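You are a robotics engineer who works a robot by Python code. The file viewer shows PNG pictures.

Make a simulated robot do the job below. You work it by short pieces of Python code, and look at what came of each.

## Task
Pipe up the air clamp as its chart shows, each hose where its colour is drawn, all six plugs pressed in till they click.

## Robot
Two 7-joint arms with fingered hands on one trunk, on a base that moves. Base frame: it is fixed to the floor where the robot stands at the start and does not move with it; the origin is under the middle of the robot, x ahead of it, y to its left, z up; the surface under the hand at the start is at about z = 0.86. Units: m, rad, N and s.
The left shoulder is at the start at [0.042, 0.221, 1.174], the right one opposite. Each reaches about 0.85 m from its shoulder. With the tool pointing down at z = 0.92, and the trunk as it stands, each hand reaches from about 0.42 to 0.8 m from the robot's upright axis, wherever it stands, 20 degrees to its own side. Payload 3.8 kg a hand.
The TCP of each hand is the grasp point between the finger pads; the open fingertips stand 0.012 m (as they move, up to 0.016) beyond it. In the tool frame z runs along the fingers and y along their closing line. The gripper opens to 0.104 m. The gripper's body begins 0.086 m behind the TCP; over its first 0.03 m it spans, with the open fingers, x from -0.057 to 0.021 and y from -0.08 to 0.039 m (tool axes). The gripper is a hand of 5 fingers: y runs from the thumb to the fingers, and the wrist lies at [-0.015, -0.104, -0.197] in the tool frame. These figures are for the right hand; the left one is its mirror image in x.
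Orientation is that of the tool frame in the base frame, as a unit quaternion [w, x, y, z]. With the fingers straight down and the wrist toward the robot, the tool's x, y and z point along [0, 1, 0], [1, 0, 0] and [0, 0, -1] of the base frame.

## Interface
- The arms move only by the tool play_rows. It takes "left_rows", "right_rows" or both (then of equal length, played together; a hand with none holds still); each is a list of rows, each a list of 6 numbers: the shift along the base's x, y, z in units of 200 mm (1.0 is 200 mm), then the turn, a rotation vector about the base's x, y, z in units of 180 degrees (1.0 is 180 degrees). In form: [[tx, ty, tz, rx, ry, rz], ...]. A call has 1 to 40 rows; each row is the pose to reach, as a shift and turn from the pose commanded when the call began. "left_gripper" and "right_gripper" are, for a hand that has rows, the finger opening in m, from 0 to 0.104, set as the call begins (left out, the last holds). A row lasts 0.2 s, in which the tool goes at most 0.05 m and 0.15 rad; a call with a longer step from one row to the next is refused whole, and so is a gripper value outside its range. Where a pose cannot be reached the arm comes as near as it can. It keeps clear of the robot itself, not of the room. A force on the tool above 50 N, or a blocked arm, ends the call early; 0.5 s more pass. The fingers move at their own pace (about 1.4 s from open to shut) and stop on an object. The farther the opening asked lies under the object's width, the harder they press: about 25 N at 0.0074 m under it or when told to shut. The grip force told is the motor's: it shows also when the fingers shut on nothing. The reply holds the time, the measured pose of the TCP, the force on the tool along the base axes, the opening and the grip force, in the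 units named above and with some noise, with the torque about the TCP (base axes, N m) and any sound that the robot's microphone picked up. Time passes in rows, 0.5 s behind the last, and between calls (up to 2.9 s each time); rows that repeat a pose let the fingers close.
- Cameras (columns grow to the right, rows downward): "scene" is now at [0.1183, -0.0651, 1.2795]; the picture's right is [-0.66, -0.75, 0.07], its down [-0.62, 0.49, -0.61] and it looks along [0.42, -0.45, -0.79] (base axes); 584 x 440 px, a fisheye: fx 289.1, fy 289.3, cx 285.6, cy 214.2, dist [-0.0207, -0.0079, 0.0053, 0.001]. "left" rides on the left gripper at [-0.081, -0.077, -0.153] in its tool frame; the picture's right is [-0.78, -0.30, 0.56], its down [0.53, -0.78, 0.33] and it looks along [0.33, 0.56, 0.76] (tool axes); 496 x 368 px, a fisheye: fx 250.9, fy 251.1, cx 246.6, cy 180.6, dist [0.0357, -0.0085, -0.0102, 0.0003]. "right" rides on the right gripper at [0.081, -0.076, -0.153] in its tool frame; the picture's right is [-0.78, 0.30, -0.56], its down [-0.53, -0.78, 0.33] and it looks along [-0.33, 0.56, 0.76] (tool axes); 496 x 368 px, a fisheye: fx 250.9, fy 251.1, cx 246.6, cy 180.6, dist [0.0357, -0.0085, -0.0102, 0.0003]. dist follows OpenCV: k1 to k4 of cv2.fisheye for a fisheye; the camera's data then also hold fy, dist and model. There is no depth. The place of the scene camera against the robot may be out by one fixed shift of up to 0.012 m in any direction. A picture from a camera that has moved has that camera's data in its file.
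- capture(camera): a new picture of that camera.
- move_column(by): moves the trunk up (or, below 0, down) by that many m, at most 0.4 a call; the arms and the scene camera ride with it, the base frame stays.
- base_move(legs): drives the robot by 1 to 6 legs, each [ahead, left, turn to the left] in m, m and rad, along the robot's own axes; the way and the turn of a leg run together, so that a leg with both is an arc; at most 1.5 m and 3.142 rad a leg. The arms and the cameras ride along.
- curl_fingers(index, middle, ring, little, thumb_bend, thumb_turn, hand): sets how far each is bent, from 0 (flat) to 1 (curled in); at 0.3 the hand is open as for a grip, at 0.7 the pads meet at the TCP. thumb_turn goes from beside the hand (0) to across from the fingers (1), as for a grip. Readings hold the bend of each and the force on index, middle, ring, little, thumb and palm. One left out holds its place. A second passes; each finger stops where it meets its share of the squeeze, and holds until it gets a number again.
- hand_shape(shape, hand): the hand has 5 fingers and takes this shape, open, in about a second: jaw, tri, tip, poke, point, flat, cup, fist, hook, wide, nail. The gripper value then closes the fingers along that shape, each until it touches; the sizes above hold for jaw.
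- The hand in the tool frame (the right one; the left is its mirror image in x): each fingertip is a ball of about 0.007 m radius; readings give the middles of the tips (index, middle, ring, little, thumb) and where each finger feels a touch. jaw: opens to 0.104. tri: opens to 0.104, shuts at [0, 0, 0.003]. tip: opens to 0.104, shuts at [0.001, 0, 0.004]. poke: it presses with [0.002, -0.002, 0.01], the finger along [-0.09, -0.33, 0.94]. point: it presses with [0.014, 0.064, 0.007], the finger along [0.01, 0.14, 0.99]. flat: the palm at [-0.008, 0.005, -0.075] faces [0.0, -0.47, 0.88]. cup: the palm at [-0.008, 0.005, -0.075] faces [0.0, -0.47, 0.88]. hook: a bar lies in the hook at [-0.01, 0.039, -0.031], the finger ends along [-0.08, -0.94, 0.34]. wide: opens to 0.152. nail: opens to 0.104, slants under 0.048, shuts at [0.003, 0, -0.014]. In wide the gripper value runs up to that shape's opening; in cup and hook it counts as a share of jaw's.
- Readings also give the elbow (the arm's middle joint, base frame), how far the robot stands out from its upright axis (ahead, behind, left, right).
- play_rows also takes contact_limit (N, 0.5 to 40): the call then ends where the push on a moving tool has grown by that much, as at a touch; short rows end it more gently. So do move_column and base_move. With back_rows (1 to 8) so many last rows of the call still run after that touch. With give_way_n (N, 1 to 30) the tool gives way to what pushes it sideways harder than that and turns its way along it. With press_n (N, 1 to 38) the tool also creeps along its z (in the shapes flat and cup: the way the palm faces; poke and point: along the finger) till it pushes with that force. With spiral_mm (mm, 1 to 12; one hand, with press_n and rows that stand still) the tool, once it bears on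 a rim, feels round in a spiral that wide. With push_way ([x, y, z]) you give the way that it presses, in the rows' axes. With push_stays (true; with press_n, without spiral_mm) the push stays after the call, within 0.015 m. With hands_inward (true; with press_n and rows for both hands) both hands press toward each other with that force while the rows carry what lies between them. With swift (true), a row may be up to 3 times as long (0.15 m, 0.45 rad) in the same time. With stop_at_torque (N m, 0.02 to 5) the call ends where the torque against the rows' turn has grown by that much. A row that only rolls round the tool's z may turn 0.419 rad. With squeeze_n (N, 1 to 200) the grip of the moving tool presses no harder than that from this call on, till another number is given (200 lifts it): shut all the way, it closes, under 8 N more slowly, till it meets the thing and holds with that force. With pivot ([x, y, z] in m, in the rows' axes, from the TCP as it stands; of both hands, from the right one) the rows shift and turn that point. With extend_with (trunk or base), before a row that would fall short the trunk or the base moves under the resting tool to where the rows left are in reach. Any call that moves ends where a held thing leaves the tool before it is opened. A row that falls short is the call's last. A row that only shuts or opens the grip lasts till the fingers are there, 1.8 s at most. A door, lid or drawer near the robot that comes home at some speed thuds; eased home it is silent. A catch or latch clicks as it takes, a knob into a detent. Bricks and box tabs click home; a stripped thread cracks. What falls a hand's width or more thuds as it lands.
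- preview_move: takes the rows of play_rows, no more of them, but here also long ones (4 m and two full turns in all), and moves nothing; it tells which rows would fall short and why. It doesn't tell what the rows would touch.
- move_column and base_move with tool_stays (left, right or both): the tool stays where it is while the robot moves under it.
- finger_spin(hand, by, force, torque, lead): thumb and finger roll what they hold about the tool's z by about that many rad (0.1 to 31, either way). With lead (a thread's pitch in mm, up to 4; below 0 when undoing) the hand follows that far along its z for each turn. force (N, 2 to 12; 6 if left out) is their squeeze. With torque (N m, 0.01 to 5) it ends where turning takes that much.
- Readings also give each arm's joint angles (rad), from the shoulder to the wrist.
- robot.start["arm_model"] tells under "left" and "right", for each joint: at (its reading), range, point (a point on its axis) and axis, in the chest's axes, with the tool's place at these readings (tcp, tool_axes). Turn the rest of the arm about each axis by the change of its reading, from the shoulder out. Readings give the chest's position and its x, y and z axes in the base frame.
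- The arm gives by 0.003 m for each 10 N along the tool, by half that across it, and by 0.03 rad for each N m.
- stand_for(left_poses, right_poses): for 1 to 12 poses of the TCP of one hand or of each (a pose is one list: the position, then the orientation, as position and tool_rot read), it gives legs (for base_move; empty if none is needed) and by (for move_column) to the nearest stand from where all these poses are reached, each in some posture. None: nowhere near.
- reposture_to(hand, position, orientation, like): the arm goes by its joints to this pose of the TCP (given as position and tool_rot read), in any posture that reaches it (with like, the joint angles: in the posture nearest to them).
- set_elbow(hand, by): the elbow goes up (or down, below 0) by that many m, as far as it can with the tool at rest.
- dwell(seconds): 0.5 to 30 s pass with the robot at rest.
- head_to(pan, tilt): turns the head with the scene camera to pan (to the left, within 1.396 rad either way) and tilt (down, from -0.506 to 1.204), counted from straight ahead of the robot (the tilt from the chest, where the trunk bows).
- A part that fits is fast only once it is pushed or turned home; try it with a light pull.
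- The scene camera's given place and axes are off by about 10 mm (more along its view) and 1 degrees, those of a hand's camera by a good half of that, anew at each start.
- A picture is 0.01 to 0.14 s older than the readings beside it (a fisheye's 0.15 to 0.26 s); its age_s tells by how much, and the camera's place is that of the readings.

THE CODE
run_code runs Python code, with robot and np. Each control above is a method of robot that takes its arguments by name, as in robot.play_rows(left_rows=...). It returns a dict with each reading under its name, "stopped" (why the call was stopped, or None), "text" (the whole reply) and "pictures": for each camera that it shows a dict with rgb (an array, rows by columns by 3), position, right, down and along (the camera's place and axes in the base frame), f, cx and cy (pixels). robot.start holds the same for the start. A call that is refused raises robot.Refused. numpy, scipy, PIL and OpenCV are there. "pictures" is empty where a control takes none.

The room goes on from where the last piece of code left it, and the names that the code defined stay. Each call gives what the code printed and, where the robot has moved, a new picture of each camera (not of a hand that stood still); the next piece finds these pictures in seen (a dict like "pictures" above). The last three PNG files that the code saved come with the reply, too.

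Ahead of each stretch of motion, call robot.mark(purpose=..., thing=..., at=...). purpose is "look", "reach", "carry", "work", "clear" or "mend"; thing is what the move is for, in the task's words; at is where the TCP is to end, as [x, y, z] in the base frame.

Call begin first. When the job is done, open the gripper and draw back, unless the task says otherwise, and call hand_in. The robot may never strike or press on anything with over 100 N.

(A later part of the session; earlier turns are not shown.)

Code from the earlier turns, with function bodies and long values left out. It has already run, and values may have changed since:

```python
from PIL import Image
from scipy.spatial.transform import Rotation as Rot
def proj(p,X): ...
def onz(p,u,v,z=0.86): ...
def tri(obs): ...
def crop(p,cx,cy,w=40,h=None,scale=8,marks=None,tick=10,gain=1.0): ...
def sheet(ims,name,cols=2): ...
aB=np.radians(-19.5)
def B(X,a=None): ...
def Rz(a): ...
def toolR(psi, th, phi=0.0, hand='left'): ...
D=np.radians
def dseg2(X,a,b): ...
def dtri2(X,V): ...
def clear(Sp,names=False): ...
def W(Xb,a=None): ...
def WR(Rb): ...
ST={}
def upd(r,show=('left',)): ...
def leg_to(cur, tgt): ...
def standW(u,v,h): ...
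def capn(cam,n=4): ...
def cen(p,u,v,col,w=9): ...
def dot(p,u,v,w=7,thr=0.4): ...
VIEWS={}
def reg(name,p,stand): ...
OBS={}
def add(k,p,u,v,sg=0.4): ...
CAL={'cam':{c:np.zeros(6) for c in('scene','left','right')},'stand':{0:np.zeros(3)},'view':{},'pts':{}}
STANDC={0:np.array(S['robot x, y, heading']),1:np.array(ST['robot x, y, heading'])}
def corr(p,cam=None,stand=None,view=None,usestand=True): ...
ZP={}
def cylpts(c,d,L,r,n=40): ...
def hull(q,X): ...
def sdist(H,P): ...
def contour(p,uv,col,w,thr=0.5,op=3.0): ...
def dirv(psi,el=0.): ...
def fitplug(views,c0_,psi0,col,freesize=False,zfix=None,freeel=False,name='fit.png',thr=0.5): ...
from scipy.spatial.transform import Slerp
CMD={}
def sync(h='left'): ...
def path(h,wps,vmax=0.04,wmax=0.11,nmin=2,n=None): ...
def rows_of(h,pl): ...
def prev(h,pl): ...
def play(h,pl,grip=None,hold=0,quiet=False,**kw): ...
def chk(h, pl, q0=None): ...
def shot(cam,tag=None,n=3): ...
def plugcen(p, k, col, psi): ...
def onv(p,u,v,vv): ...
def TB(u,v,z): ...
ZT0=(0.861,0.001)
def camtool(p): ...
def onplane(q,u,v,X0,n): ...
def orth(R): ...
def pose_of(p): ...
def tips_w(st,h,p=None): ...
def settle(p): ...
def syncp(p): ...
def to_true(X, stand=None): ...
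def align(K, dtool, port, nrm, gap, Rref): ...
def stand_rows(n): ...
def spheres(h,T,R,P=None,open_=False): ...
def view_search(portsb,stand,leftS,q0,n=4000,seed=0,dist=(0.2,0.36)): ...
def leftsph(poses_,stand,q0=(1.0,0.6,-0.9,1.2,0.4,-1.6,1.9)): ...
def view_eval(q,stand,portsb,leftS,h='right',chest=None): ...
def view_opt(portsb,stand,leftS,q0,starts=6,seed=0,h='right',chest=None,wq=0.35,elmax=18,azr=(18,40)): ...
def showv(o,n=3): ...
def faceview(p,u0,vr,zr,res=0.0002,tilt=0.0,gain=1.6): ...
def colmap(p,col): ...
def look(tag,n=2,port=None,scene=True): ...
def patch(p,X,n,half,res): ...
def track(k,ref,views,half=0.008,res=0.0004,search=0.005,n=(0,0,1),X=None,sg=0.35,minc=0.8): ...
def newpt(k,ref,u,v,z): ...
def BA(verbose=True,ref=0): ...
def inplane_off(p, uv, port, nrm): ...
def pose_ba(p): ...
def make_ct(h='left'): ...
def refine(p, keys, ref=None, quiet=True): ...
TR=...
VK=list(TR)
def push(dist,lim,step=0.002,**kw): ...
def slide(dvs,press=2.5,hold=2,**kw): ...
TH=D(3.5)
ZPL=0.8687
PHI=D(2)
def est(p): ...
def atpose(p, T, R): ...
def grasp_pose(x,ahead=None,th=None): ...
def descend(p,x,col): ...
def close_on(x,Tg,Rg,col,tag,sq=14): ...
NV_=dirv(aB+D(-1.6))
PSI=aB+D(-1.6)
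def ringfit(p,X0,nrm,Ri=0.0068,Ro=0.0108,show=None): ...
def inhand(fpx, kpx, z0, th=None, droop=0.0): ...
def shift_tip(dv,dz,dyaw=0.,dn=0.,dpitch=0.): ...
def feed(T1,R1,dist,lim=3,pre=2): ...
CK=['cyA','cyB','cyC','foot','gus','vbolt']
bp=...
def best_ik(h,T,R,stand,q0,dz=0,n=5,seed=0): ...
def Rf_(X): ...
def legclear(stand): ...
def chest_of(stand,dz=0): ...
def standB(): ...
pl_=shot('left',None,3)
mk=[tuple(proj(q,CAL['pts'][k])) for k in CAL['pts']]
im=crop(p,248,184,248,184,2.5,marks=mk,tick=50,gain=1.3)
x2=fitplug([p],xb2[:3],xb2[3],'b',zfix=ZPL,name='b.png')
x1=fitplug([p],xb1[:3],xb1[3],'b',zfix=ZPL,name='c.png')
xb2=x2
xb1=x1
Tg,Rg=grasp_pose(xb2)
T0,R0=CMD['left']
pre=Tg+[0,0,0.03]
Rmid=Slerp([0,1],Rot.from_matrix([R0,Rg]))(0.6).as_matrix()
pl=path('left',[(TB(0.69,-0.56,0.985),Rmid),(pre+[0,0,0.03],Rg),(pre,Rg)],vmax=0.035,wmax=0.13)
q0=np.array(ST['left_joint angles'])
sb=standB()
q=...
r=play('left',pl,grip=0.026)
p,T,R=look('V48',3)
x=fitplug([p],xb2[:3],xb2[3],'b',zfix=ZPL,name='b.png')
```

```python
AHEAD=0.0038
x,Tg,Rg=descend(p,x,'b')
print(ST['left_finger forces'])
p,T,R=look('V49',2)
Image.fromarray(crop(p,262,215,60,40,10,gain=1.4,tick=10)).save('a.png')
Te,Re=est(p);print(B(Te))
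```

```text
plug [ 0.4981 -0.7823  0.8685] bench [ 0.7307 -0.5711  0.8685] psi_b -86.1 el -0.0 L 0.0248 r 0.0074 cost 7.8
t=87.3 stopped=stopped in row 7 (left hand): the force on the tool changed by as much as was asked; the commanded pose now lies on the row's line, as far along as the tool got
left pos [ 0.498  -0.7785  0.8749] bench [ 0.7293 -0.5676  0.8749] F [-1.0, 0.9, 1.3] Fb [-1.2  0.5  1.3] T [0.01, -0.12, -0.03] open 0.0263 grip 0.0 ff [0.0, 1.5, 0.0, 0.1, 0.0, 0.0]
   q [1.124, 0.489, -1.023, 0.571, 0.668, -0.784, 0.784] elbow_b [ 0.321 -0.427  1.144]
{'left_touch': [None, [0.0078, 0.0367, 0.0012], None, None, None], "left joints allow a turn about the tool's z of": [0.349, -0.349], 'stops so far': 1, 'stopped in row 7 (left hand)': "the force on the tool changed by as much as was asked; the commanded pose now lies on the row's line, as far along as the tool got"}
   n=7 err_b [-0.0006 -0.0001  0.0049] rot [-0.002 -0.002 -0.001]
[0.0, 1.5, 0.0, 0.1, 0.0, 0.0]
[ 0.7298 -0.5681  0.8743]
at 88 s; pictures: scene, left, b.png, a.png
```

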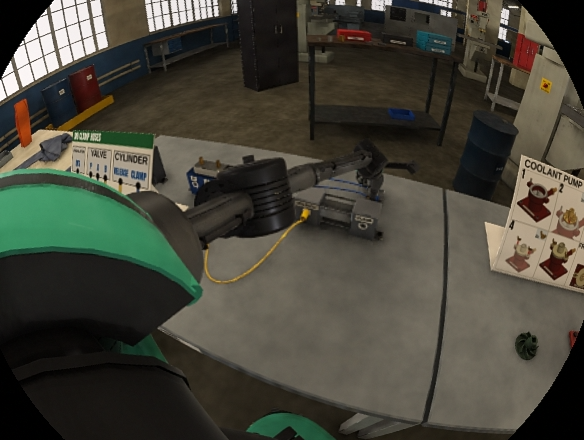

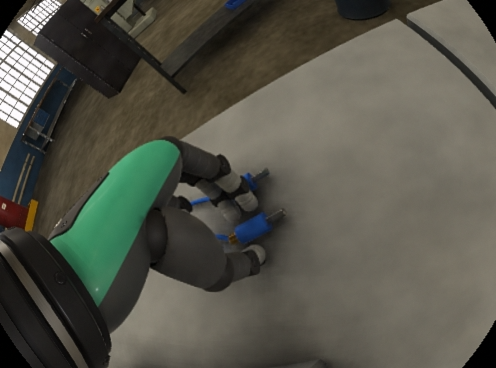

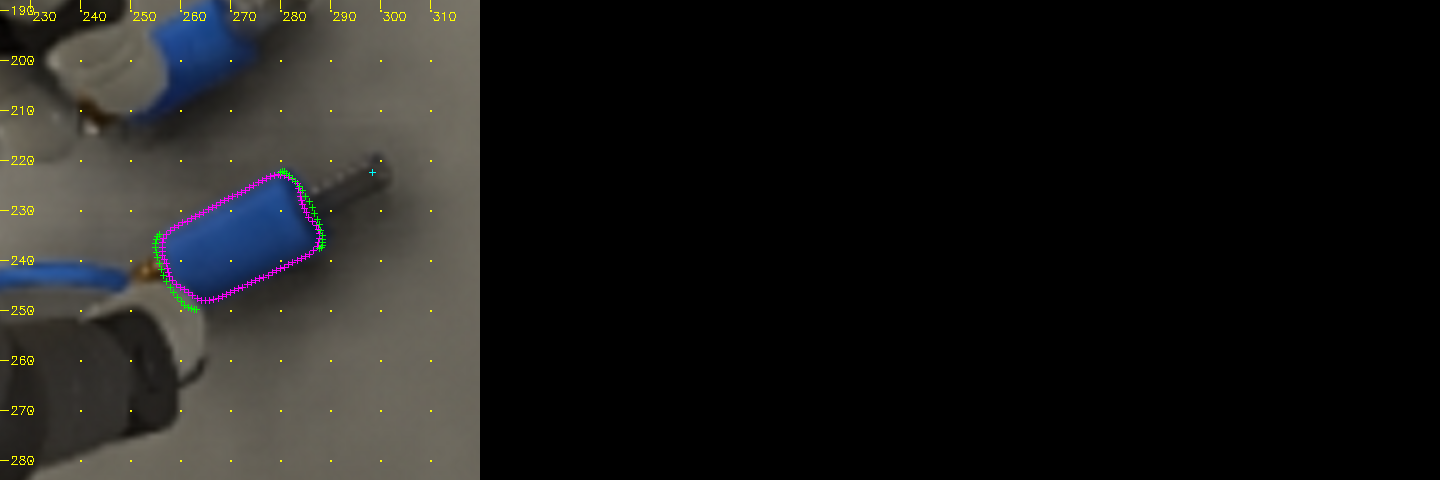

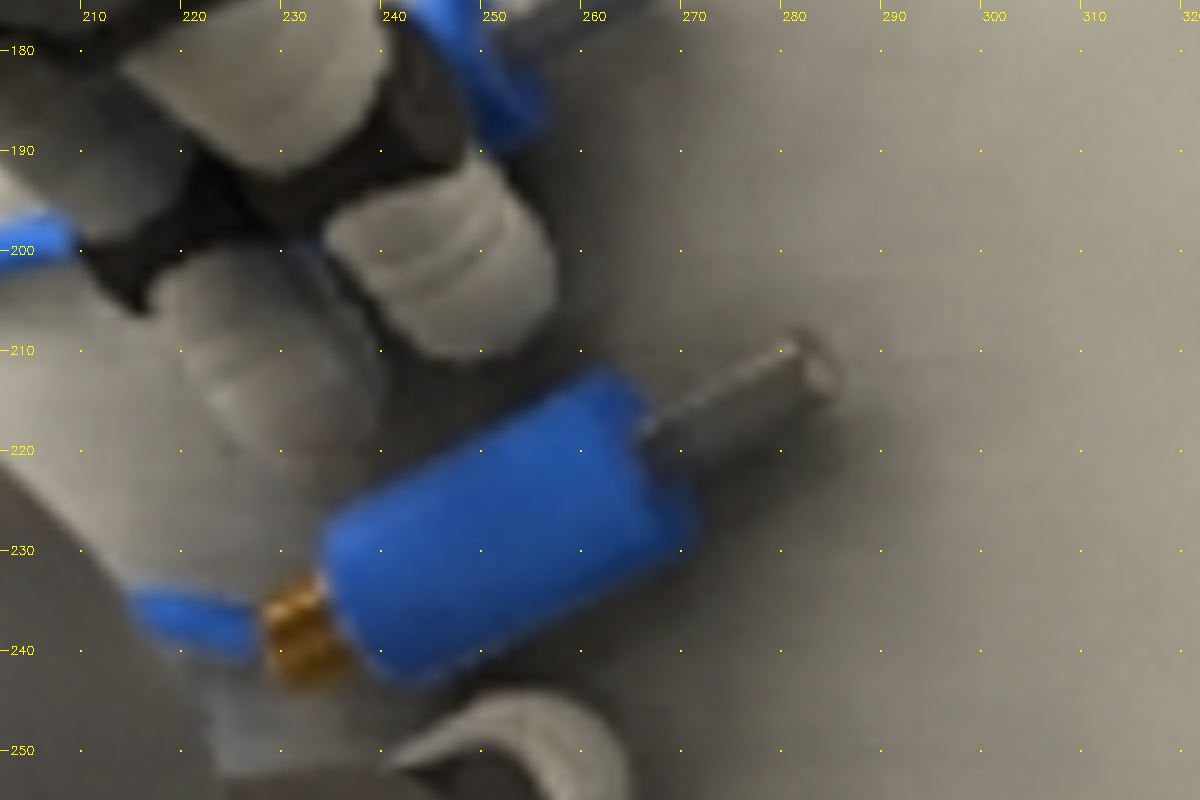

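```python
x=fitplug([atpose(p,Te,Rg)],x[:3],x[3],'b',zfix=ZPL,name='b.png')
T,_=grasp_pose(x);d=T-Te;print('plug in tool',Rg.T@(to_true(x[:3])-Te),'shift',B(d))
CMD['left']=(Te,Rg)
d=d-0.001*Rg[:,1];d[2]=0
pl=[(Te+d+[0,0,-0.001*i],Rg) for i in (0,1,2,3)]
r=play('left',pl,grip=0.0205,contact_limit=3)
p,T,R=look('V50',2)
Image.fromarray(crop(p,262,215,60,40,10,gain=1.4,tick=10)).save('a.png')
Te,Re=est(p);print(B(Te))
```

```text
plug [ 0.4994 -0.7827  0.8679] bench [ 0.732  -0.5711  0.8679] psi_b -86.5 el -0.0 L 0.0244 r 0.0076 cost 6.4
plug in tool [-0.0029  0.0007  0.0065] shift [ 0.0015  0.0006 -0.0013]
t=89.3 stopped=None
left pos [ 0.4984 -0.7775  0.872 ] bench [ 0.7293 -0.5665  0.872 ] F [0.2, 0.2, 1.9] Fb [0.1 0.3 1.9] T [0.0, 0.0, 0.03] open 0.0161 grip 0.5 ff [0.1, 0.2, 0.0, 0.0, 1.6, 0.0]
   q [1.126, 0.482, -1.019, 0.553, 0.674, -0.777, 0.775] elbow_b [ 0.321 -0.426  1.146]
{'left_touch': [None, None, None, None, [-0.0034, -0.0164, 0.012]], "left joints allow a turn about the tool's z of": [0.349, -0.349], 'stops so far': 1}
   n=4 err_b [-0.001   0.001   0.0007] rot [-0.001 -0.001  0.003]
[ 0.7298 -0.5665  0.8727]
at 89 s; pictures: scene, left, b.png, a.png
```

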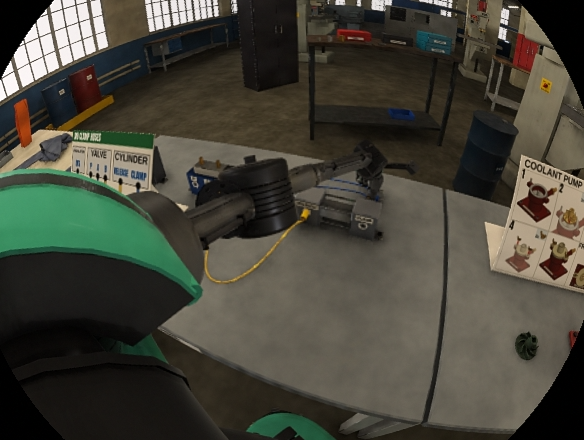

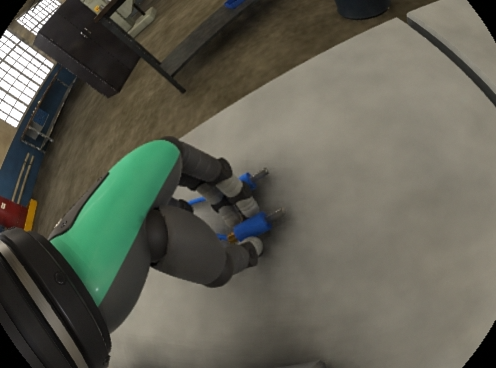

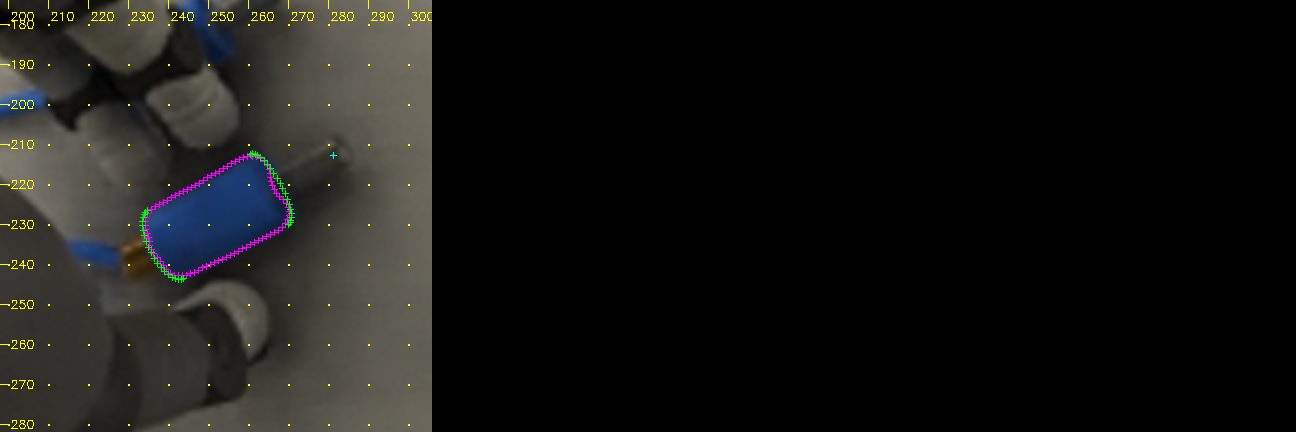

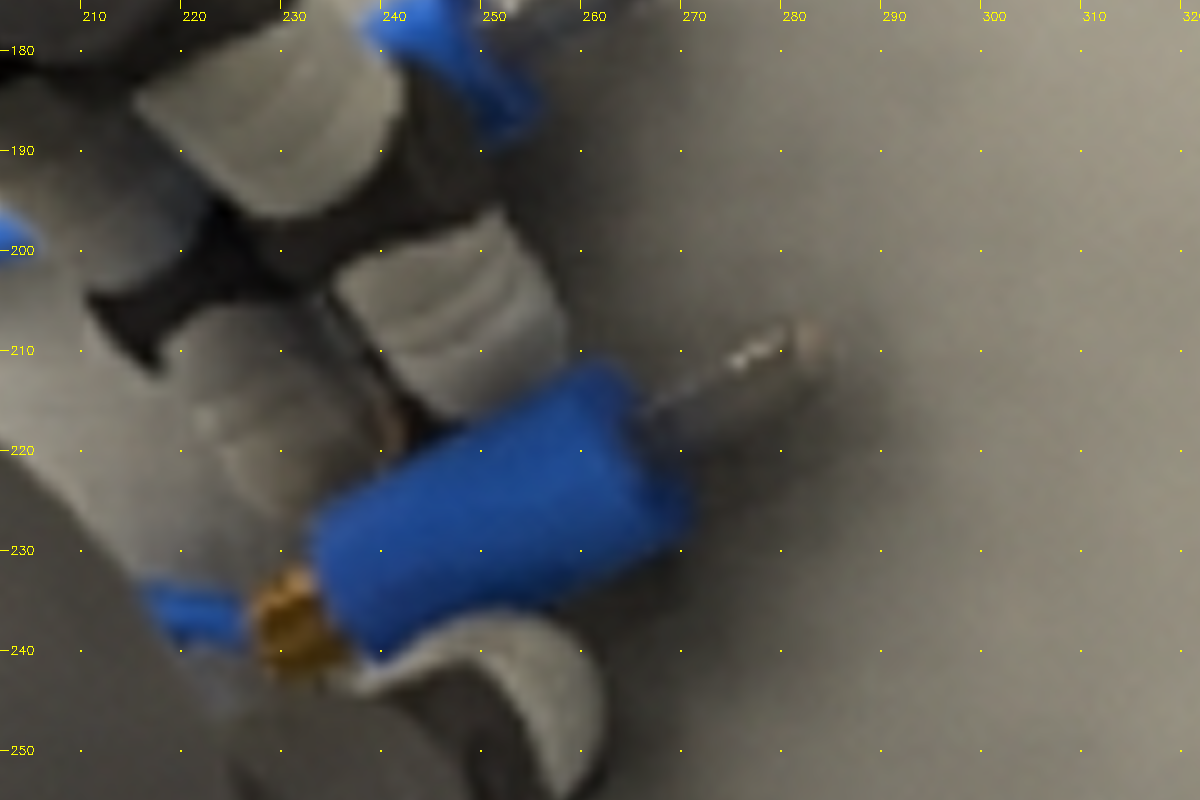

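```python
T,R=CMD['left']
r=play('left',[(T+[0,0,-0.0006],R)],grip=0.0,hold=3,squeeze_n=14);print(r['left_fingertips'])
p,_,_=look('V51',3);sheet([crop(p,262,222,40,25,15,gain=1.5,tick=5)],'a.png',1)
```

```text
t=90.0 stopped=stopped in row 1 (left hand): the held thing left the tool; the commanded pose is now the measured one
left pos [ 0.4969 -0.7785  0.872 ] bench [ 0.7283 -0.568   0.872 ] F [-1.0, 0.5, 0.5] Fb [-1.1  0.1  0.5] T [0.03, 0.0, -0.01] open 0.0141 grip 14.2 ff [5.3, 5.2, 0.0, 0.0, 10.7, 0.0]
   q [1.126, 0.482, -1.019, 0.555, 0.674, -0.778, 0.775] elbow_b [ 0.321 -0.426  1.145]
{'left_touch': [[-0.0088, 0.0078, 0.0044], [0.0091, 0.0079, 0.0037], None, None, [0.0002, -0.0067, 0.0026]], "left joints allow a turn about the tool's z of": [0.349, -0.175], 'stops so far': 1, 'stopped in row 1 (left hand)': 'the held thing left the tool; the commanded pose is now the measured one'}
   n=4 err_b [-0.002  -0.0004  0.0013] rot [-0.002  0.002  0.003]
[[-0.0092, 0.0125, 0.003], [0.0085, 0.0126, 0.0028], [0.0244, -0.0059, -0.061], [0.0365, -0.0067, -0.0674], [-0.0002, -0.012, 0.0026]]
at 90 s; pictures: scene, a.png
```

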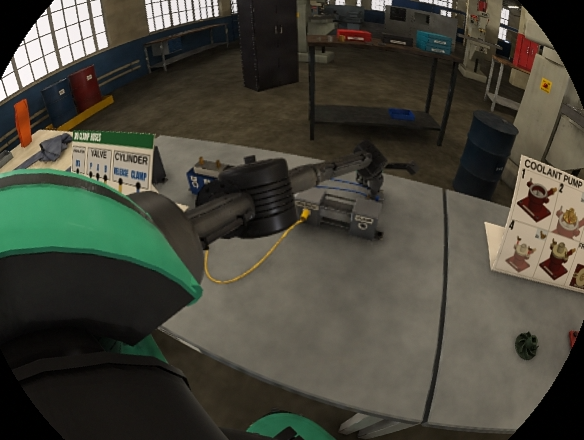

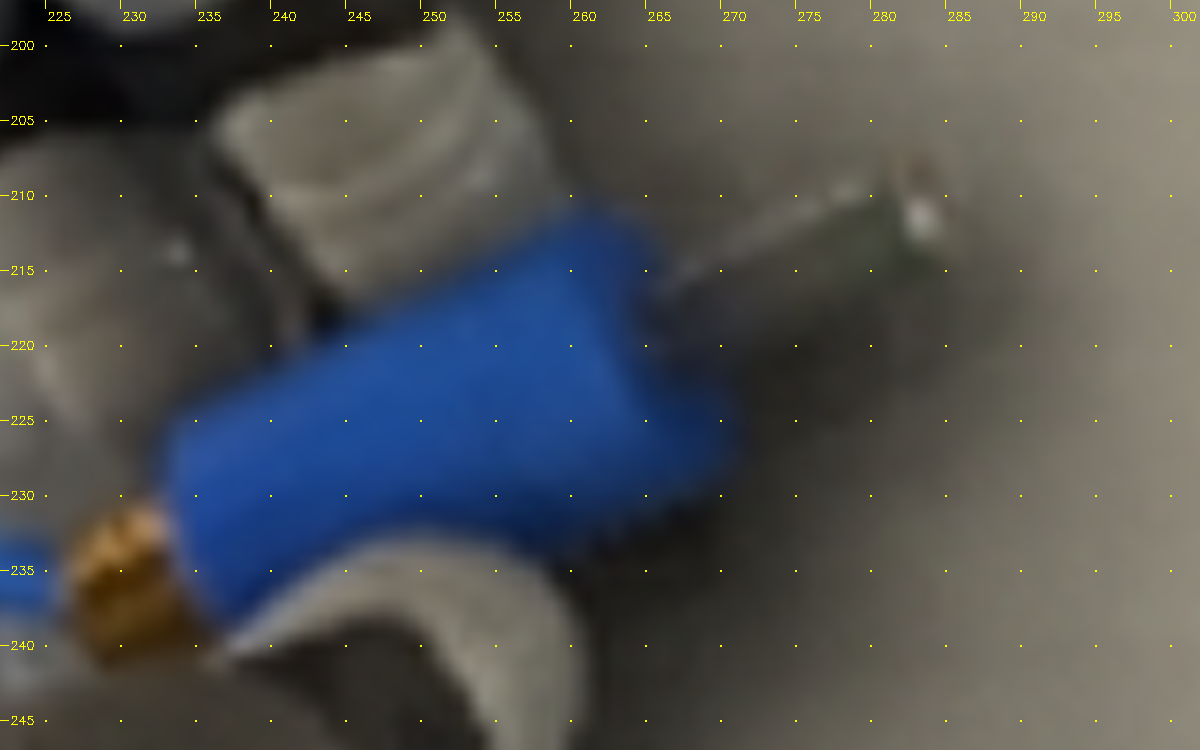

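```python
Fc,Kt,dt=inhand((265.6,220.2),(284.2,210.8),0.0036,droop=0.0)
T0,R0=est(p);CMD['left']=(T0,R0)
portCL=to_true(CAL['pts']['CL']);print(B(portCL))
hb=lambda d,th=TH,phi=PHI:toolR(aB+D(d),th,phi)
print(TH,PHI,D(1),np.degrees(PSI-aB))
Tl,Rl=align(Kt,dt,portCL,NV_,0.10,hb(-1.6))
print(B(Tl))
wps=[(T0+[0,0,0.03],R0),(TB(0.70,-0.42,1.01),hb(-65)),(TB(0.60,-0.29,1.035),hb(-40)),(TB(0.46,-0.33,0.99),hb(-18)),(TB(0.425,-0.48,0.935),hb(-8)),(Tl+[0,0,0.004],Rz(D(-6))@Rl)]
pl=path('left',wps,vmax=0.034,wmax=0.12);print(len(pl));chk('left',pl)
Tn,Rn=align(Kt,dt,portCL,NV_,0.008,Rl);Te_,_=align(Kt,dt,portCL,NV_,-0.016,Rl)
prev('left',pl+[(Tn,Rn),(Te_,Rn)]);chk('left',pl+[(Tn,Rn),(Te_,Rn)])
```

```text
front [-0.0167  0.0001  0.0046] tip [-0.0326 -0.0006  0.0056] len 0.0159 yaw -2.3
[ 0.5643 -0.558   0.9046]
0.061086523819801536 0.03490658503988659 0.017453292519943295 -1.599999999999999
[ 0.4314 -0.5552  0.9082]
25
ik err 0.0001 q end [ 1.28  0.77 -1.6   1.72  1.09 -2.01  2.92] {'cyl': (0.042, 2, 0), 'table': (0.015, 7, 0)}
preview: every row is in reach
left fingertips at the last pose, as now bent (base frame): [[0.342, -0.7, 0.907], [0.326, -0.694, 0.906], [0.299, -0.707, 0.968], [0.288, -0.704, 0.973], [0.325, -0.72, 0.906]]
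ik err 0.0001 q end [ 1.34  0.57 -1.6   1.11  1.05 -1.88  2.63] {'cyl': (0.003, 12, 26), 'table': (0.015, 7, 0)}
at 90 s; pictures: scene
```

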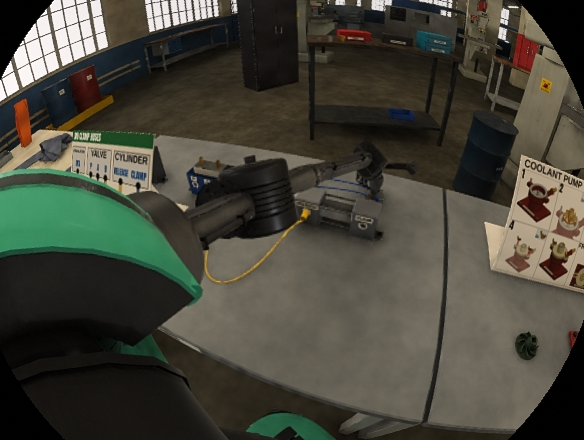

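```python
wps[-1]=(Tl+[0,0,0.004],Rz(D(-8))@Rl)
pl=path('left',wps,vmax=0.034,wmax=0.12)
robot.mark(purpose='carry',thing='blue hose plug to cylinder CLAMP',at=[float(v) for v in Tn])
r=play('left',pl)
print(r['left_fingertips'])
p,T,R=look('V52',3)
uv=proj(corr(p),CAL['pts']['CL'])
sheet([crop(p,262,222,40,25,15,gain=1.5,tick=5)],'a.png',1)
ims=[];u_,o_=ringfit(p,CAL['pts']['CL'],NV_,show=ims);print(uv,u_,o_);sheet(ims,'b.png',1)
Image.fromarray(crop(p,248,184,248,184,2.2,marks=[tuple(proj(corr(p),CAL['pts'][k])) for k in CK+['CL','REL']],tick=50,gain=1.3)).save('c.png')
```

```text
t=95.6 stopped=None
left pos [ 0.2217 -0.6652  0.9126] bench [ 0.431  -0.553   0.9126] F [0.3, 0.2, 0.3] Fb [0.2 0.3 0.3] T [-0.03, 0.0, -0.01] open 0.0126 grip 14.1 ff [4.8, 5.5, 0.1, 0.0, 10.2, 0.1]
   q [1.253, 0.787, -1.564, 1.742, 1.052, -2.018, 2.887] elbow_b [ 0.323 -0.345  1.178]
{'left_touch': [[-0.0074, 0.0065, 0.0052], [0.0073, 0.0086, 0.0038], None, None, [0.0004, -0.007, 0.0037]], "left joints allow a turn about the tool's z of": [2.443, 0.0], 'stops so far': 1}
   n=25 err_b [-0.0003  0.0021  0.0004] rot [-0.002  0.001  0.   ]
[[-0.0081, 0.0114, 0.0037], [0.0091, 0.0115, 0.0039], [0.0258, -0.0053, -0.0656], [0.0374, -0.0057, -0.07], [-0.0002, -0.012, 0.0026]]
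[394.3466 129.6194] [396.7088 129.8317] [-0.0028  0.0029  0.0074  0.0111]
at 96 s; pictures: scene, left, a.png, b.png, c.png
```

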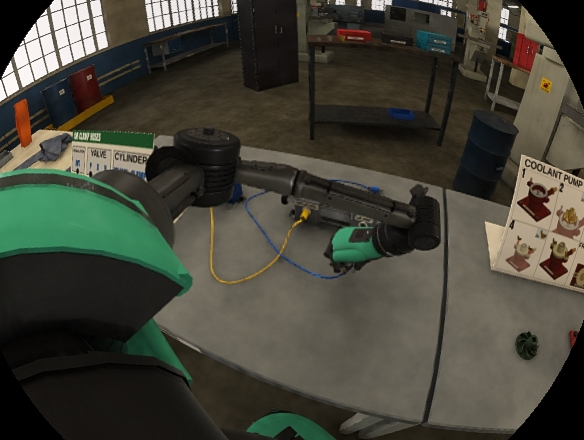

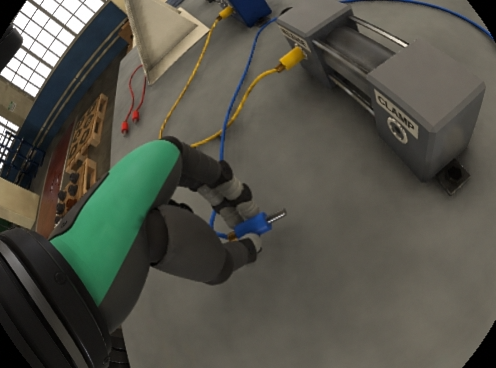

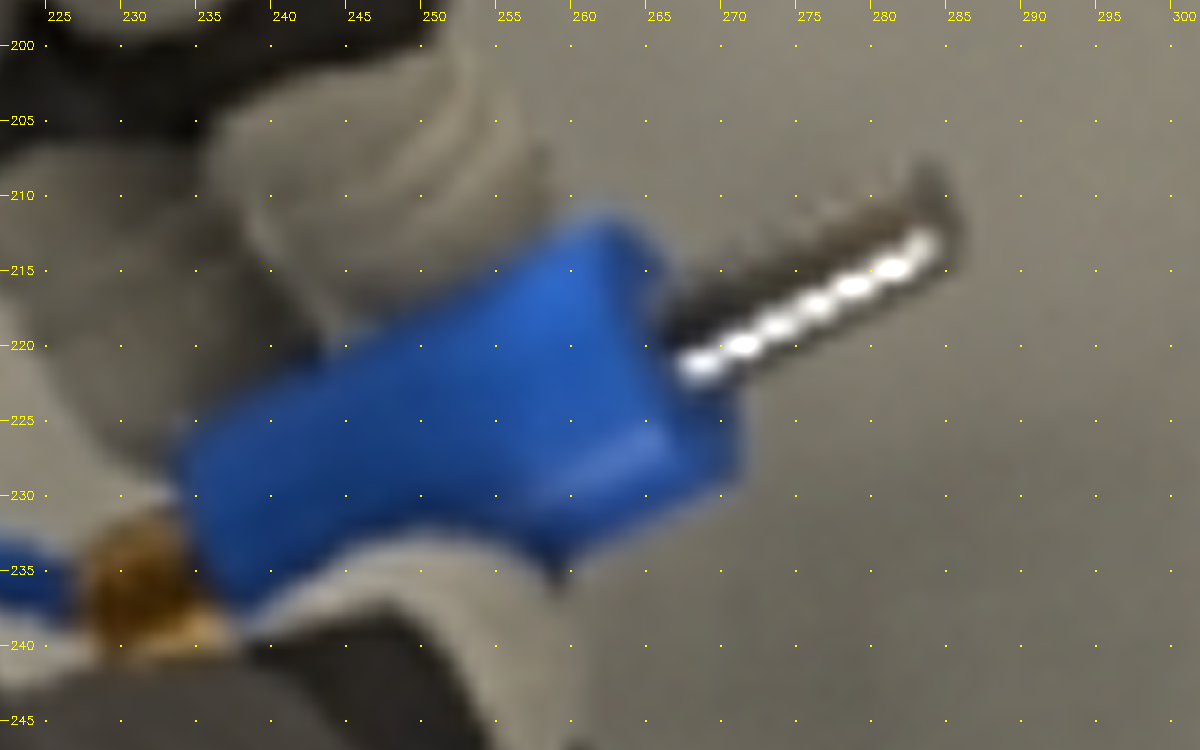

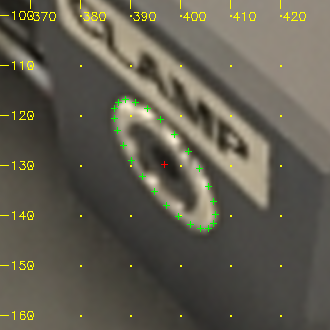

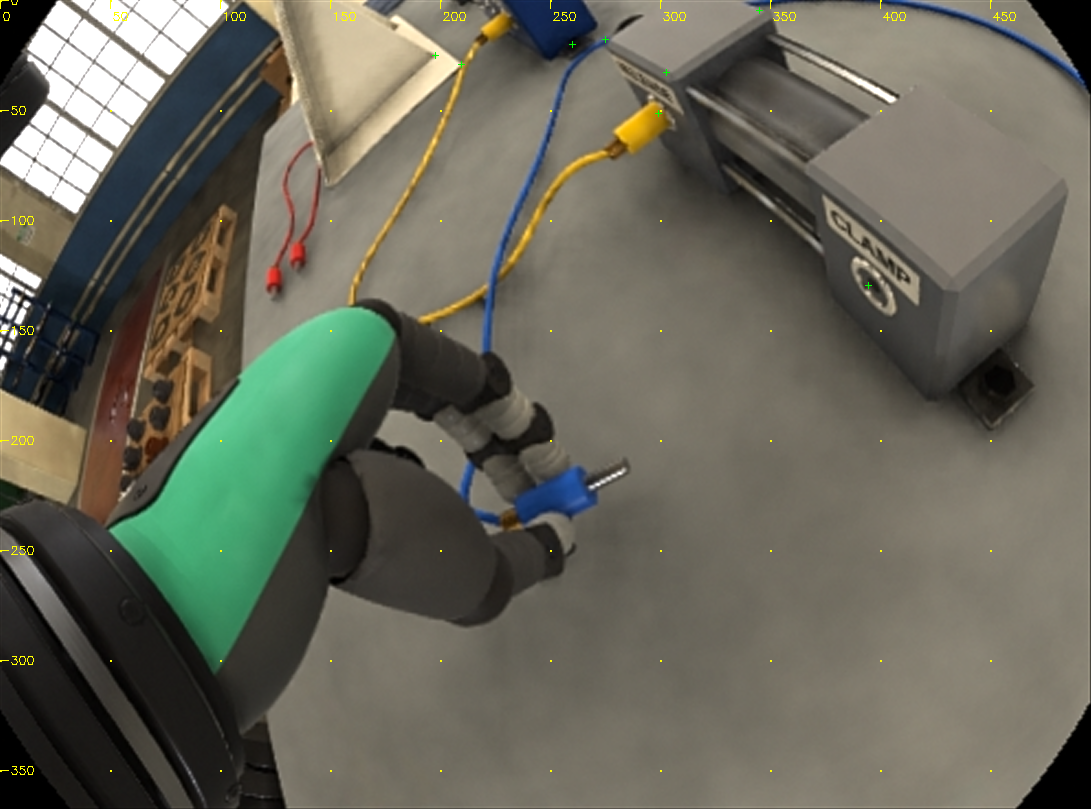

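```python
print({k:(np.round(B(v),4).tolist(),[o[0] for o in OBS[k]]) for k,v in CAL['pts'].items() if k in('CL','REL','cyA','cyB','cyC','A')})
print(TR.keys(), list(VIEWS.keys()))
Image.fromarray(crop(p,425,115,70,80,6,gain=1.6,tick=10)).save('a.png')
Image.fromarray(crop(VIEWS['V47left'],280,270,60,65,7,gain=1.6,tick=10)).save('b.png')
```

```text
{'A': ([0.5775, -0.1172, 0.9045], ['V5left', 'V2scene', 'A0scene', 'A0right', 'A0left']), 'REL': ([0.5694, -0.4137, 0.9046], ['V26left', 'A1scene', 'V22scene', 'A0scene', 'A0right']), 'CL': ([0.5653, -0.5577, 0.9046], ['V26left', 'A1scene', 'V22scene', 'V26scene', 'A0scene', 'A1right']), 'cyA': ([0.5717, -0.4443, 0.9413], ['V27left', 'V26left', 'V28left', 'V29left', 'V30left', 'V31left']), 'cyB': ([0.6249, -0.4455, 0.9412], ['V26left', 'V27left', 'V28left', 'V29left', 'V30left', 'V31left', 'V32left']), 'cyC': ([0.5734, -0.3863, 0.9412], ['V26left', 'V27left', 'V28left', 'V29left', 'V30left'])}
dict_keys(['sil2', 'vbolt', 'vcorR', 'vcorF', 'gus', 'gus2', 'footL', 'cyA', 'cyB', 'cyC', 'foot']) ['A0scene', 'A0right', 'A0left', 'H1', 'A1scene', 'A1right', 'A1left', 'V2left', 'V2scene', 'V3left', 'V4left', 'V5left', 'V5scene', 'V6left', 'V6scene', 'V7left', 'V7scene', 'V8left', 'V8scene', 'V9left', 'V10left', 'V11left', 'V12left', 'V13left', 'V14left', 'V15left', 'V15scene', 'V16left', 'V17left', 'V18left', 'V19left', 'V20left', 'V20scene', 'V21left', 'V22left', 'V22scene', 'V23left', 'V24left', 'V24scene', 'V25left', 'V25cleft', 'V26left', 'V26scene', 'V27left', 'V28left', 'V29left', 'V30left', 'V31left', 'V32left', 'V33left', 'V34left', 'V34scene', 'V46scene', 'V47left', 'V48left', 'V49left', 'V50left', 'V51left', 'V52left']
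at 96 s; pictures: a.png, b.png
```

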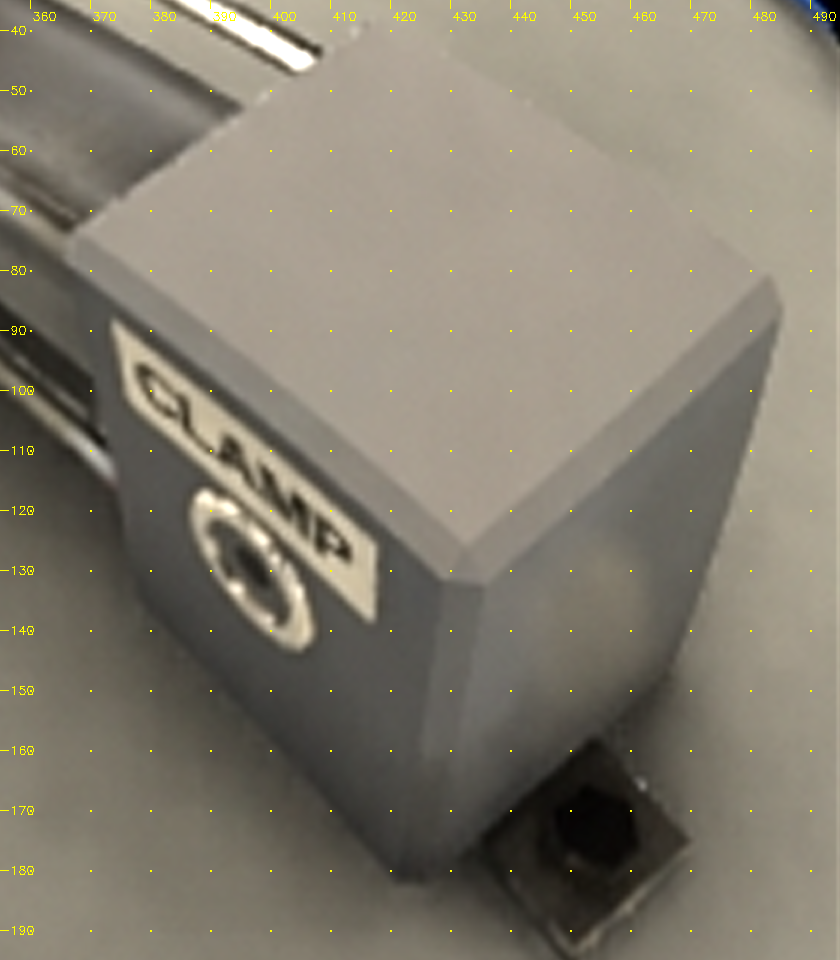

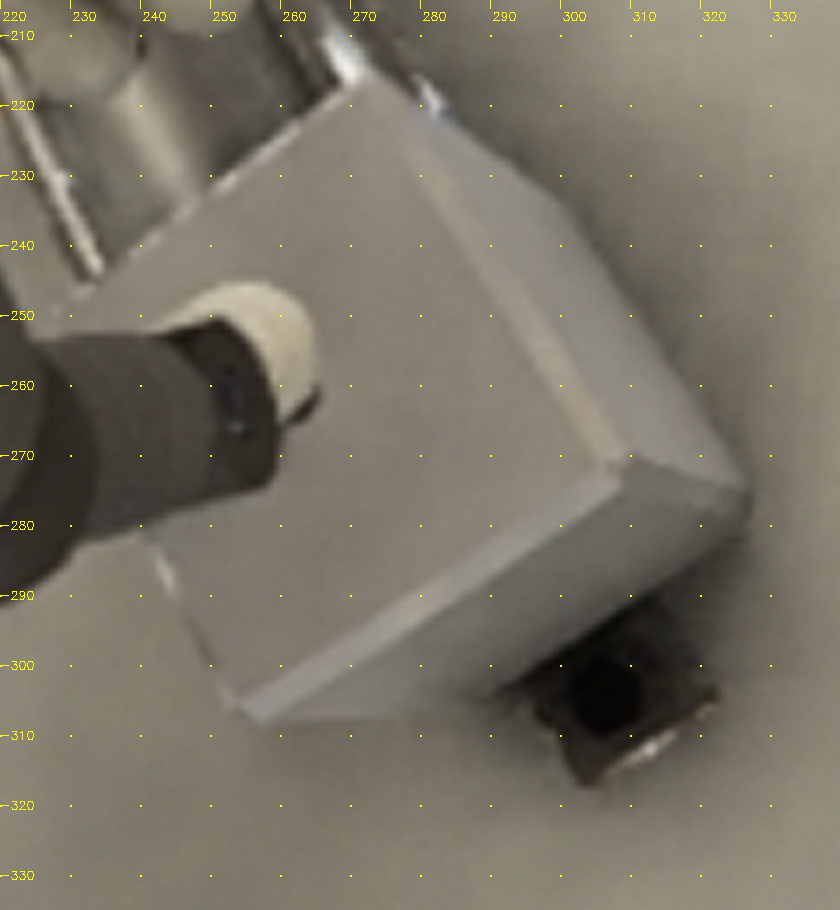

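```python
V47=VIEWS['V47left'];V52=VIEWS['V52left']
ZTOP=0.9412
for k,a,b in [('cFR',(432.4,126.0),(253.5,306.0)),('cBR',(482.8,80.5),(305.8,272.3))]:
    newpt(k,V52,*a,ZTOP);add(k,V47,*b,0.5);ZP[k]=(0.08,0.0003);print(k,B(CAL['pts'][k]),B(onz(corr(V47),*b,ZTOP)))
newpt('cFL',V52,368.0,73.6,ZTOP);print(B(CAL['pts']['cFL']));ZP['cFL']=(0.08,0.0003)
print('BL',B(onz(corr(V47),271.5,217.5,ZTOP)))
for k,a,b in [('cbolt',(454.5,172.3),(307,304)),('cft1',(469.8,175.0),(322.8,304.3)),('cft2',(450.3,194.3),(303.5,317.5))]:
    add(k,V52,*a,0.6);add(k,V47,*b,0.6);CAL['pts'][k]=tri([(corr(V52),*a),(corr(V47),*b)])[0];print(k,B(CAL['pts'][k]))
print('ring on z',B(onz(corr(V52),*u_,0.9045)))
for k in ['cyA','cyC','foot','gus','vbolt']:
    rf,h,rs,se=TR[k];print(k,track(k,rf,[V52],half=h,res=rs,search=se,sg=0.4,minc=0.72))
for k in ['cyB']+VK:
    rf,h,rs,se=TR[k];print(k,track(k,rf,[V47],half=h,res=rs,search=se,sg=0.4,minc=0.72))
add('CL',V52,*u_,0.3)
BA(1);CTM=CT=make_ct()
for k in ['CL','REL','cFR','cFL','cBR','cbolt','cyA','cyC','A']: print(k,B(CAL['pts'][k]),CAL['sd'].get(k))
print(CAL['view']['V52left'],CAL['view']['V47left'])
```

```text
cFR [ 0.568  -0.5899  0.9412] [ 0.5685 -0.5878  0.9412]
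cBR [ 0.622  -0.5916  0.9412] [ 0.6221 -0.5899  0.9412]
[ 0.5696 -0.5312  0.9412]
BL [ 0.6243 -0.5312  0.9412]
cbolt [ 0.5906 -0.6033  0.8708]
cft1 [ 0.603  -0.6128  0.8639]
cft2 [ 0.5775 -0.6129  0.8643]
ring on z [ 0.5665 -0.559   0.9045]
cyA [('V52left', 0.89)]
cyC [('V52left', 0.54, 'x')]
foot [('V52left', 0.93)]
gus [('V52left', 0.95)]
vbolt [('V52left', 0.83, 'x')]
cyB [('V47left', 0.73, 'x')]
sil2 [('V47left', 0.41, 'x')]
vbolt [('V47left', 0.66, 'x')]
vcorR [('V47left', 0.77)]
vcorF [('V47left', 0.59, 'x')]
gus [('V47left', 0.94)]
gus2 [('V47left', 0.92)]
footL [('V47left', 0.96)]
A0scene rms 0.37 [('chBR', [1.5, -0.2])] [-0.2  0.9  0.6  1.4 -0.   0.6]
A1scene rms 42.66 [('CL', [1.3, 0.0]), ('cBR', [-248.4, -13.0])] [ 0.6 -0.6  0.   1.  -0.6 -1.7]
A1right rms 47.37 [('CL', [0.5, 0.7]), ('cBR', [-191.9, -130.5])] [-0.1 -0.1  0.1 -1.4 -0.4 -0.3]
A1left rms 70.18 [('cBR', [-244.3, 170.3])] [-1.2  0.3  0.1  0.   3.5  1.6]
V26left rms 0.55 [('cyB', [1.6, -0.2])] [ 0.3 -0.7  1.3 -0.1 -0.6  0.8]
V31left rms 1.71 [('cyA', [2.2, 3.0]), ('cyB', [-3.0, -0.6])] [-1.2  0.  -1.6  0.9 -0.8  1.6]
cost 4171.1 zt 0.861 +- 0.0007 left cam [-0.0011 -0.0043 -0.0002 -0.0105 -0.0017 -0.0068] {1: array([ 0.001 ,  0.0004, -0.0014]), 2: array([-0.0006, -0.0017, -0.0012]), 0: array([0., 0., 0.])}
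CL [ 0.5658 -0.5603  0.9036] [0.0012 0.0012 0.0008]
REL [ 0.5701 -0.4146  0.9037] [0.0011 0.001  0.0008]
cFR [ 0.5671 -0.5919  0.9409] [0.0014 0.0013 0.0007]
cFL [ 0.5696 -0.5312  0.9412] None
cBR [ 0.6211 -0.5939  0.9409] [0.0014 0.0013 0.0007]
cbolt [ 0.5895 -0.6066  0.8707] [0.0015 0.0014 0.0015]
cyA [ 0.5724 -0.4451  0.9406] [0.0011 0.0011 0.0007]
cyC [ 0.5743 -0.3868  0.9405] [0.0011 0.0011 0.0007]
A [ 0.5778 -0.1173  0.9037] [0.0009 0.0008 0.0008]
[ 0.0001  0.0009 -0.0003  0.0013  0.0004  0.0003] [-0.0001 -0.0011  0.0005  0.      0.0001  0.0006]
at 96 s; pictures: none, as the robot has not moved
```

```python
old=[o for o in OBS['cBR'] if not o[0].startswith('V')];OBS['cBR']=[o for o in OBS['cBR'] if o[0] in('V47left','V52left')];print(old,OBS['cBR'],OBS['cFR'])
OBS['old_cBR']=old;CAL['pts'].pop('old_cBR',None)
BA(1);CTM=CT=make_ct()
for k in ['old_cBR','CL','REL','cFR','cBR','cbolt','cyA','cyC','A','B','P']: print(k,B(CAL['pts'][k]),CAL['sd'].get(k))
print(CAL['view']['V52left'],CAL['view']['V47left'],ZT0)
CAL['pts']['cFL']=onz(corr(V52),368.0,73.6,CAL['pts']['cFR'][2]);print(B(CAL['pts']['cFL']))
e=B(CAL['pts']['cyC']-CAL['pts']['cFR']);print('edge normal',np.degrees(np.arctan2(-e[0],e[1])))
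```

```text
[('A1scene', 466.7, 205.8, 0.5), ('A1right', 246.3, 150.0, 0.5), ('A1left', 458.4, 44.2, 0.5)] [('V52left', 482.8, 80.5, 0.35), ('V47left', 305.8, 272.3, 0.5)] [('V52left', 432.4, 126.0, 0.35), ('V47left', 253.5, 306.0, 0.5)]
A0scene rms 0.35 [('chBR', [1.5, -0.1])] [-0.2  0.9  0.6  1.  -0.   0.5]
V26left rms 0.60 [('cyB', [1.7, -0.2])] [ 0.6 -0.4  1.1  0.4 -0.8  1.2]
V31left rms 1.72 [('cyA', [2.0, 2.9]), ('cyB', [-3.2, -0.6])] [-1.3  0.1 -1.4  1.  -0.8  1.7]
cost 192.7 zt 0.861 +- 0.0007 left cam [-0.0012 -0.0043  0.0002 -0.0103 -0.0008 -0.0063] {1: array([ 0.001 ,  0.0008, -0.0014]), 2: array([-0.0001, -0.0004, -0.0001]), 0: array([0., 0., 0.])}
old_cBR [ 0.5465 -1.3457  0.8662] [0.003  0.0044 0.0039]
CL [ 0.5654 -0.5588  0.9043] [0.0012 0.0011 0.0008]
REL [ 0.5697 -0.4142  0.9043] [0.0011 0.001  0.0008]
cFR [ 0.567  -0.5897  0.941 ] [0.0013 0.0013 0.0007]
cBR [ 0.6208 -0.5914  0.941 ] [0.0014 0.0013 0.0007]
cbolt [ 0.5893 -0.6043  0.8711] [0.0015 0.0013 0.0015]
cyA [ 0.5721 -0.4444  0.9408] [0.0011 0.0011 0.0007]
cyC [ 0.574  -0.3863  0.9407] [0.0011 0.0011 0.0007]
A [ 0.5774 -0.1174  0.9043] [0.0009 0.0008 0.0008]
B [ 0.576  -0.1669  0.9043] [0.001  0.0009 0.0008]
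P [ 0.579  -0.0674  0.9043] [0.001  0.0008 0.0008]
[ 0.0004  0.001  -0.0007  0.0009  0.0001  0.0006] [-0.0004 -0.001   0.0005 -0.0001  0.0004  0.0004] (0.861, 0.001)
[ 0.5686 -0.5311  0.941 ]
edge normal -1.9955902979742794
at 96 s; pictures: none, as the robot has not moved
```

```python
ims=[]
for n in ['V27left','V28left','V29left','V30left']:
    v=VIEWS[n];q=corr(v);T,R=pose_of(v)
    print(n,B(T),v['st'].get('left_contact_force'),v['st'].get('clock'))
    mk=[tuple(proj(q,CAL['pts'][k])) for k in('cyA','cyC')]+[tuple(proj(q,CAL['pts']['REL']))+((255,0,0),)]
    ims.append(crop(v,270,205,50,45,6,marks=mk,gain=1.5))
sheet(ims,'a.png',2)
```

```text
V27left [ 0.5243 -0.4101  0.9091] [0.4, 0.2, -0.7] 64.0
V28left [ 0.5383 -0.4155  0.9074] [-1.2, 1.1, 0.3] 66.2
V29left [ 0.5381 -0.4157  0.9085] [-1.9, 1.9, 0.9] 67.4
V30left [ 0.5451 -0.4129  0.9071] [-4.9, 1.4, 2.1] 69.8
at 96 s; pictures: a.png
```

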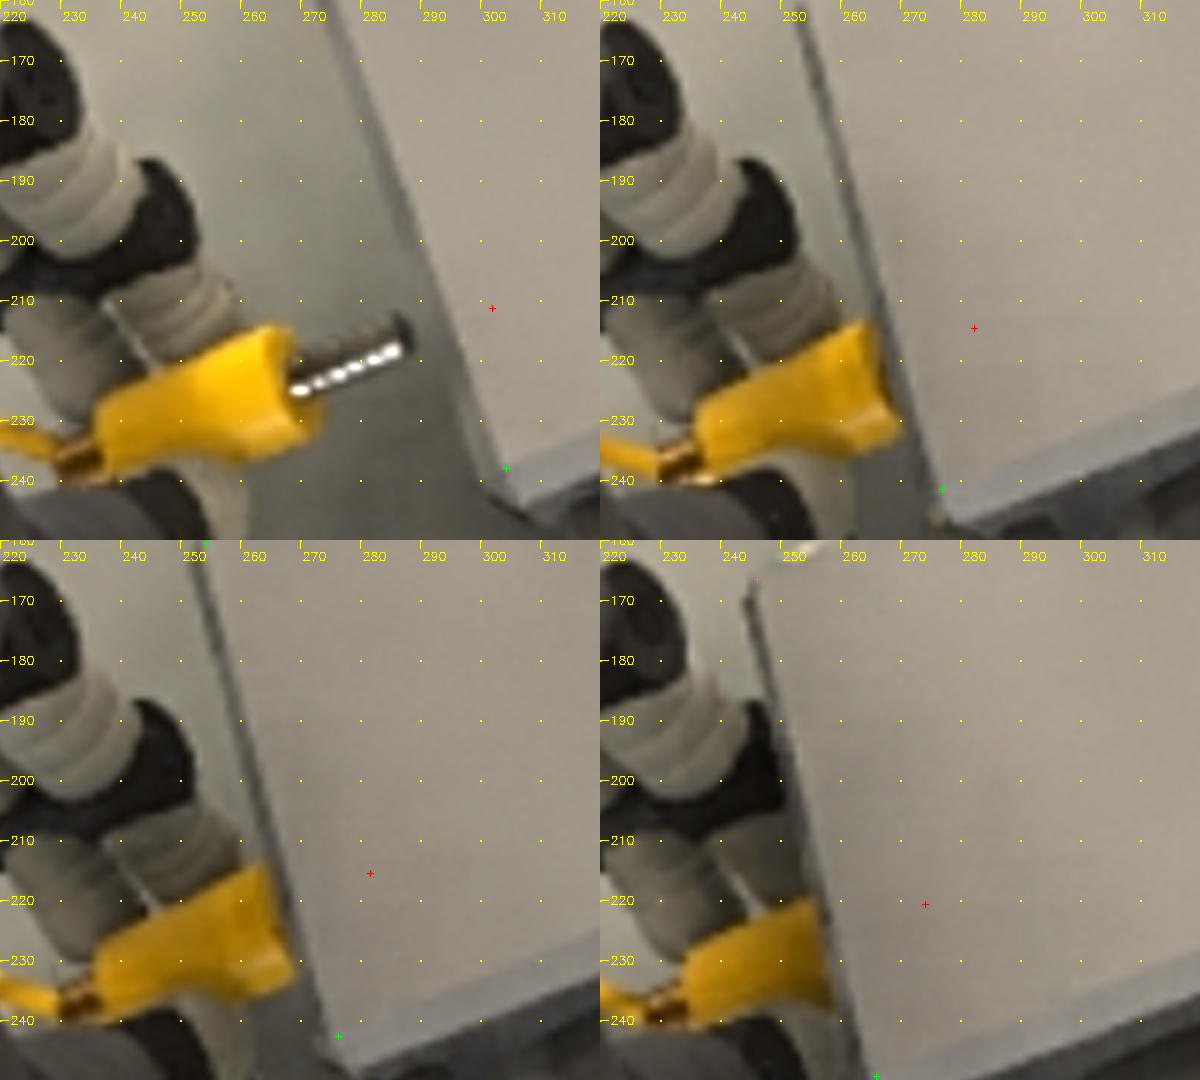

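```python
Fc,Kt,dt=inhand((266.3,220.4),(284.5,211.0),0.0036,droop=0.0003)
NV_=dirv(aB-D(1.8));lat=np.cross([0,0,1.],NV_)
# port as this view sees it (relative to this view's own tool pose)
Tv,Rv=pose_of(V52);Te,Re=est(V52)
portCL=to_true(CAL['pts']['CL']);print(B(portCL),B(Tv),B(Te),B(CMD['left'][0]))
Tn,Rn=align(Kt,dt,portCL,NV_,0.008,hb(-1.8));print(B(Tn),np.degrees(Rot.from_matrix(Rn@hb(-1.8).T).as_rotvec()))
CMD['left']=(Te,Re)
pl=path('left',[((Te+Tn)/2+[0,0,0.001],Rn),(Tn,Rn)],vmax=0.02,wmax=0.08);print(len(pl))
r=play('left',pl)
p,T,R=look('V53',3)
q=corr(p)
mk=[tuple(proj(q,CAL['pts'][k])) for k in('cFR','cFL','cBR','cbolt','cft1','cft2')]+[tuple(proj(q,CAL['pts']['CL']))+((255,0,0),)]
Image.fromarray(crop(p,320,205,90,75,6,marks=mk,gain=1.5)).save('a.png')
sheet([crop(p,275,222,40,25,15,gain=1.5,tick=5,marks=mk)],'b.png',1)
```

```text
front [-0.0172 -0.0002  0.0048] tip [-0.0327 -0.0007  0.0059] len 0.0156 yaw -1.6
[ 0.5654 -0.5584  0.9043] [ 0.4303 -0.5535  0.913 ] [ 0.4307 -0.5532  0.9128] [ 0.4314 -0.5552  0.9122]
[ 0.5243 -0.5574  0.908 ] [-0.1599 -0.4102  1.5815]
7
t=97.4 stopped=None
left pos [ 0.3076 -0.7039  0.9082] bench [ 0.5249 -0.5608  0.9082] F [0.4, 1.2, 0.5] Fb [-0.   1.3  0.5] T [0.0, 0.01, 0.03] open 0.0134 grip 12.9 ff [5.3, 5.0, 0.0, 0.0, 10.7, 0.0]
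   q [1.297, 0.616, -1.548, 1.255, 1.019, -1.929, 2.693] elbow_b [ 0.333 -0.396  1.182]
{'left_touch': [[-0.0074, 0.0068, 0.0056], [0.0077, 0.008, 0.0032], None, None, [-0.0007, -0.0073, 0.0042]], "left joints allow a turn about the tool's z of": [2.443, -0.524], 'stops so far': 1}
   n=7 err_b [ 0.0006 -0.0034  0.0002] rot [-0.002 -0.003 -0.003]
at 97 s; pictures: scene, left, a.png, b.png
```

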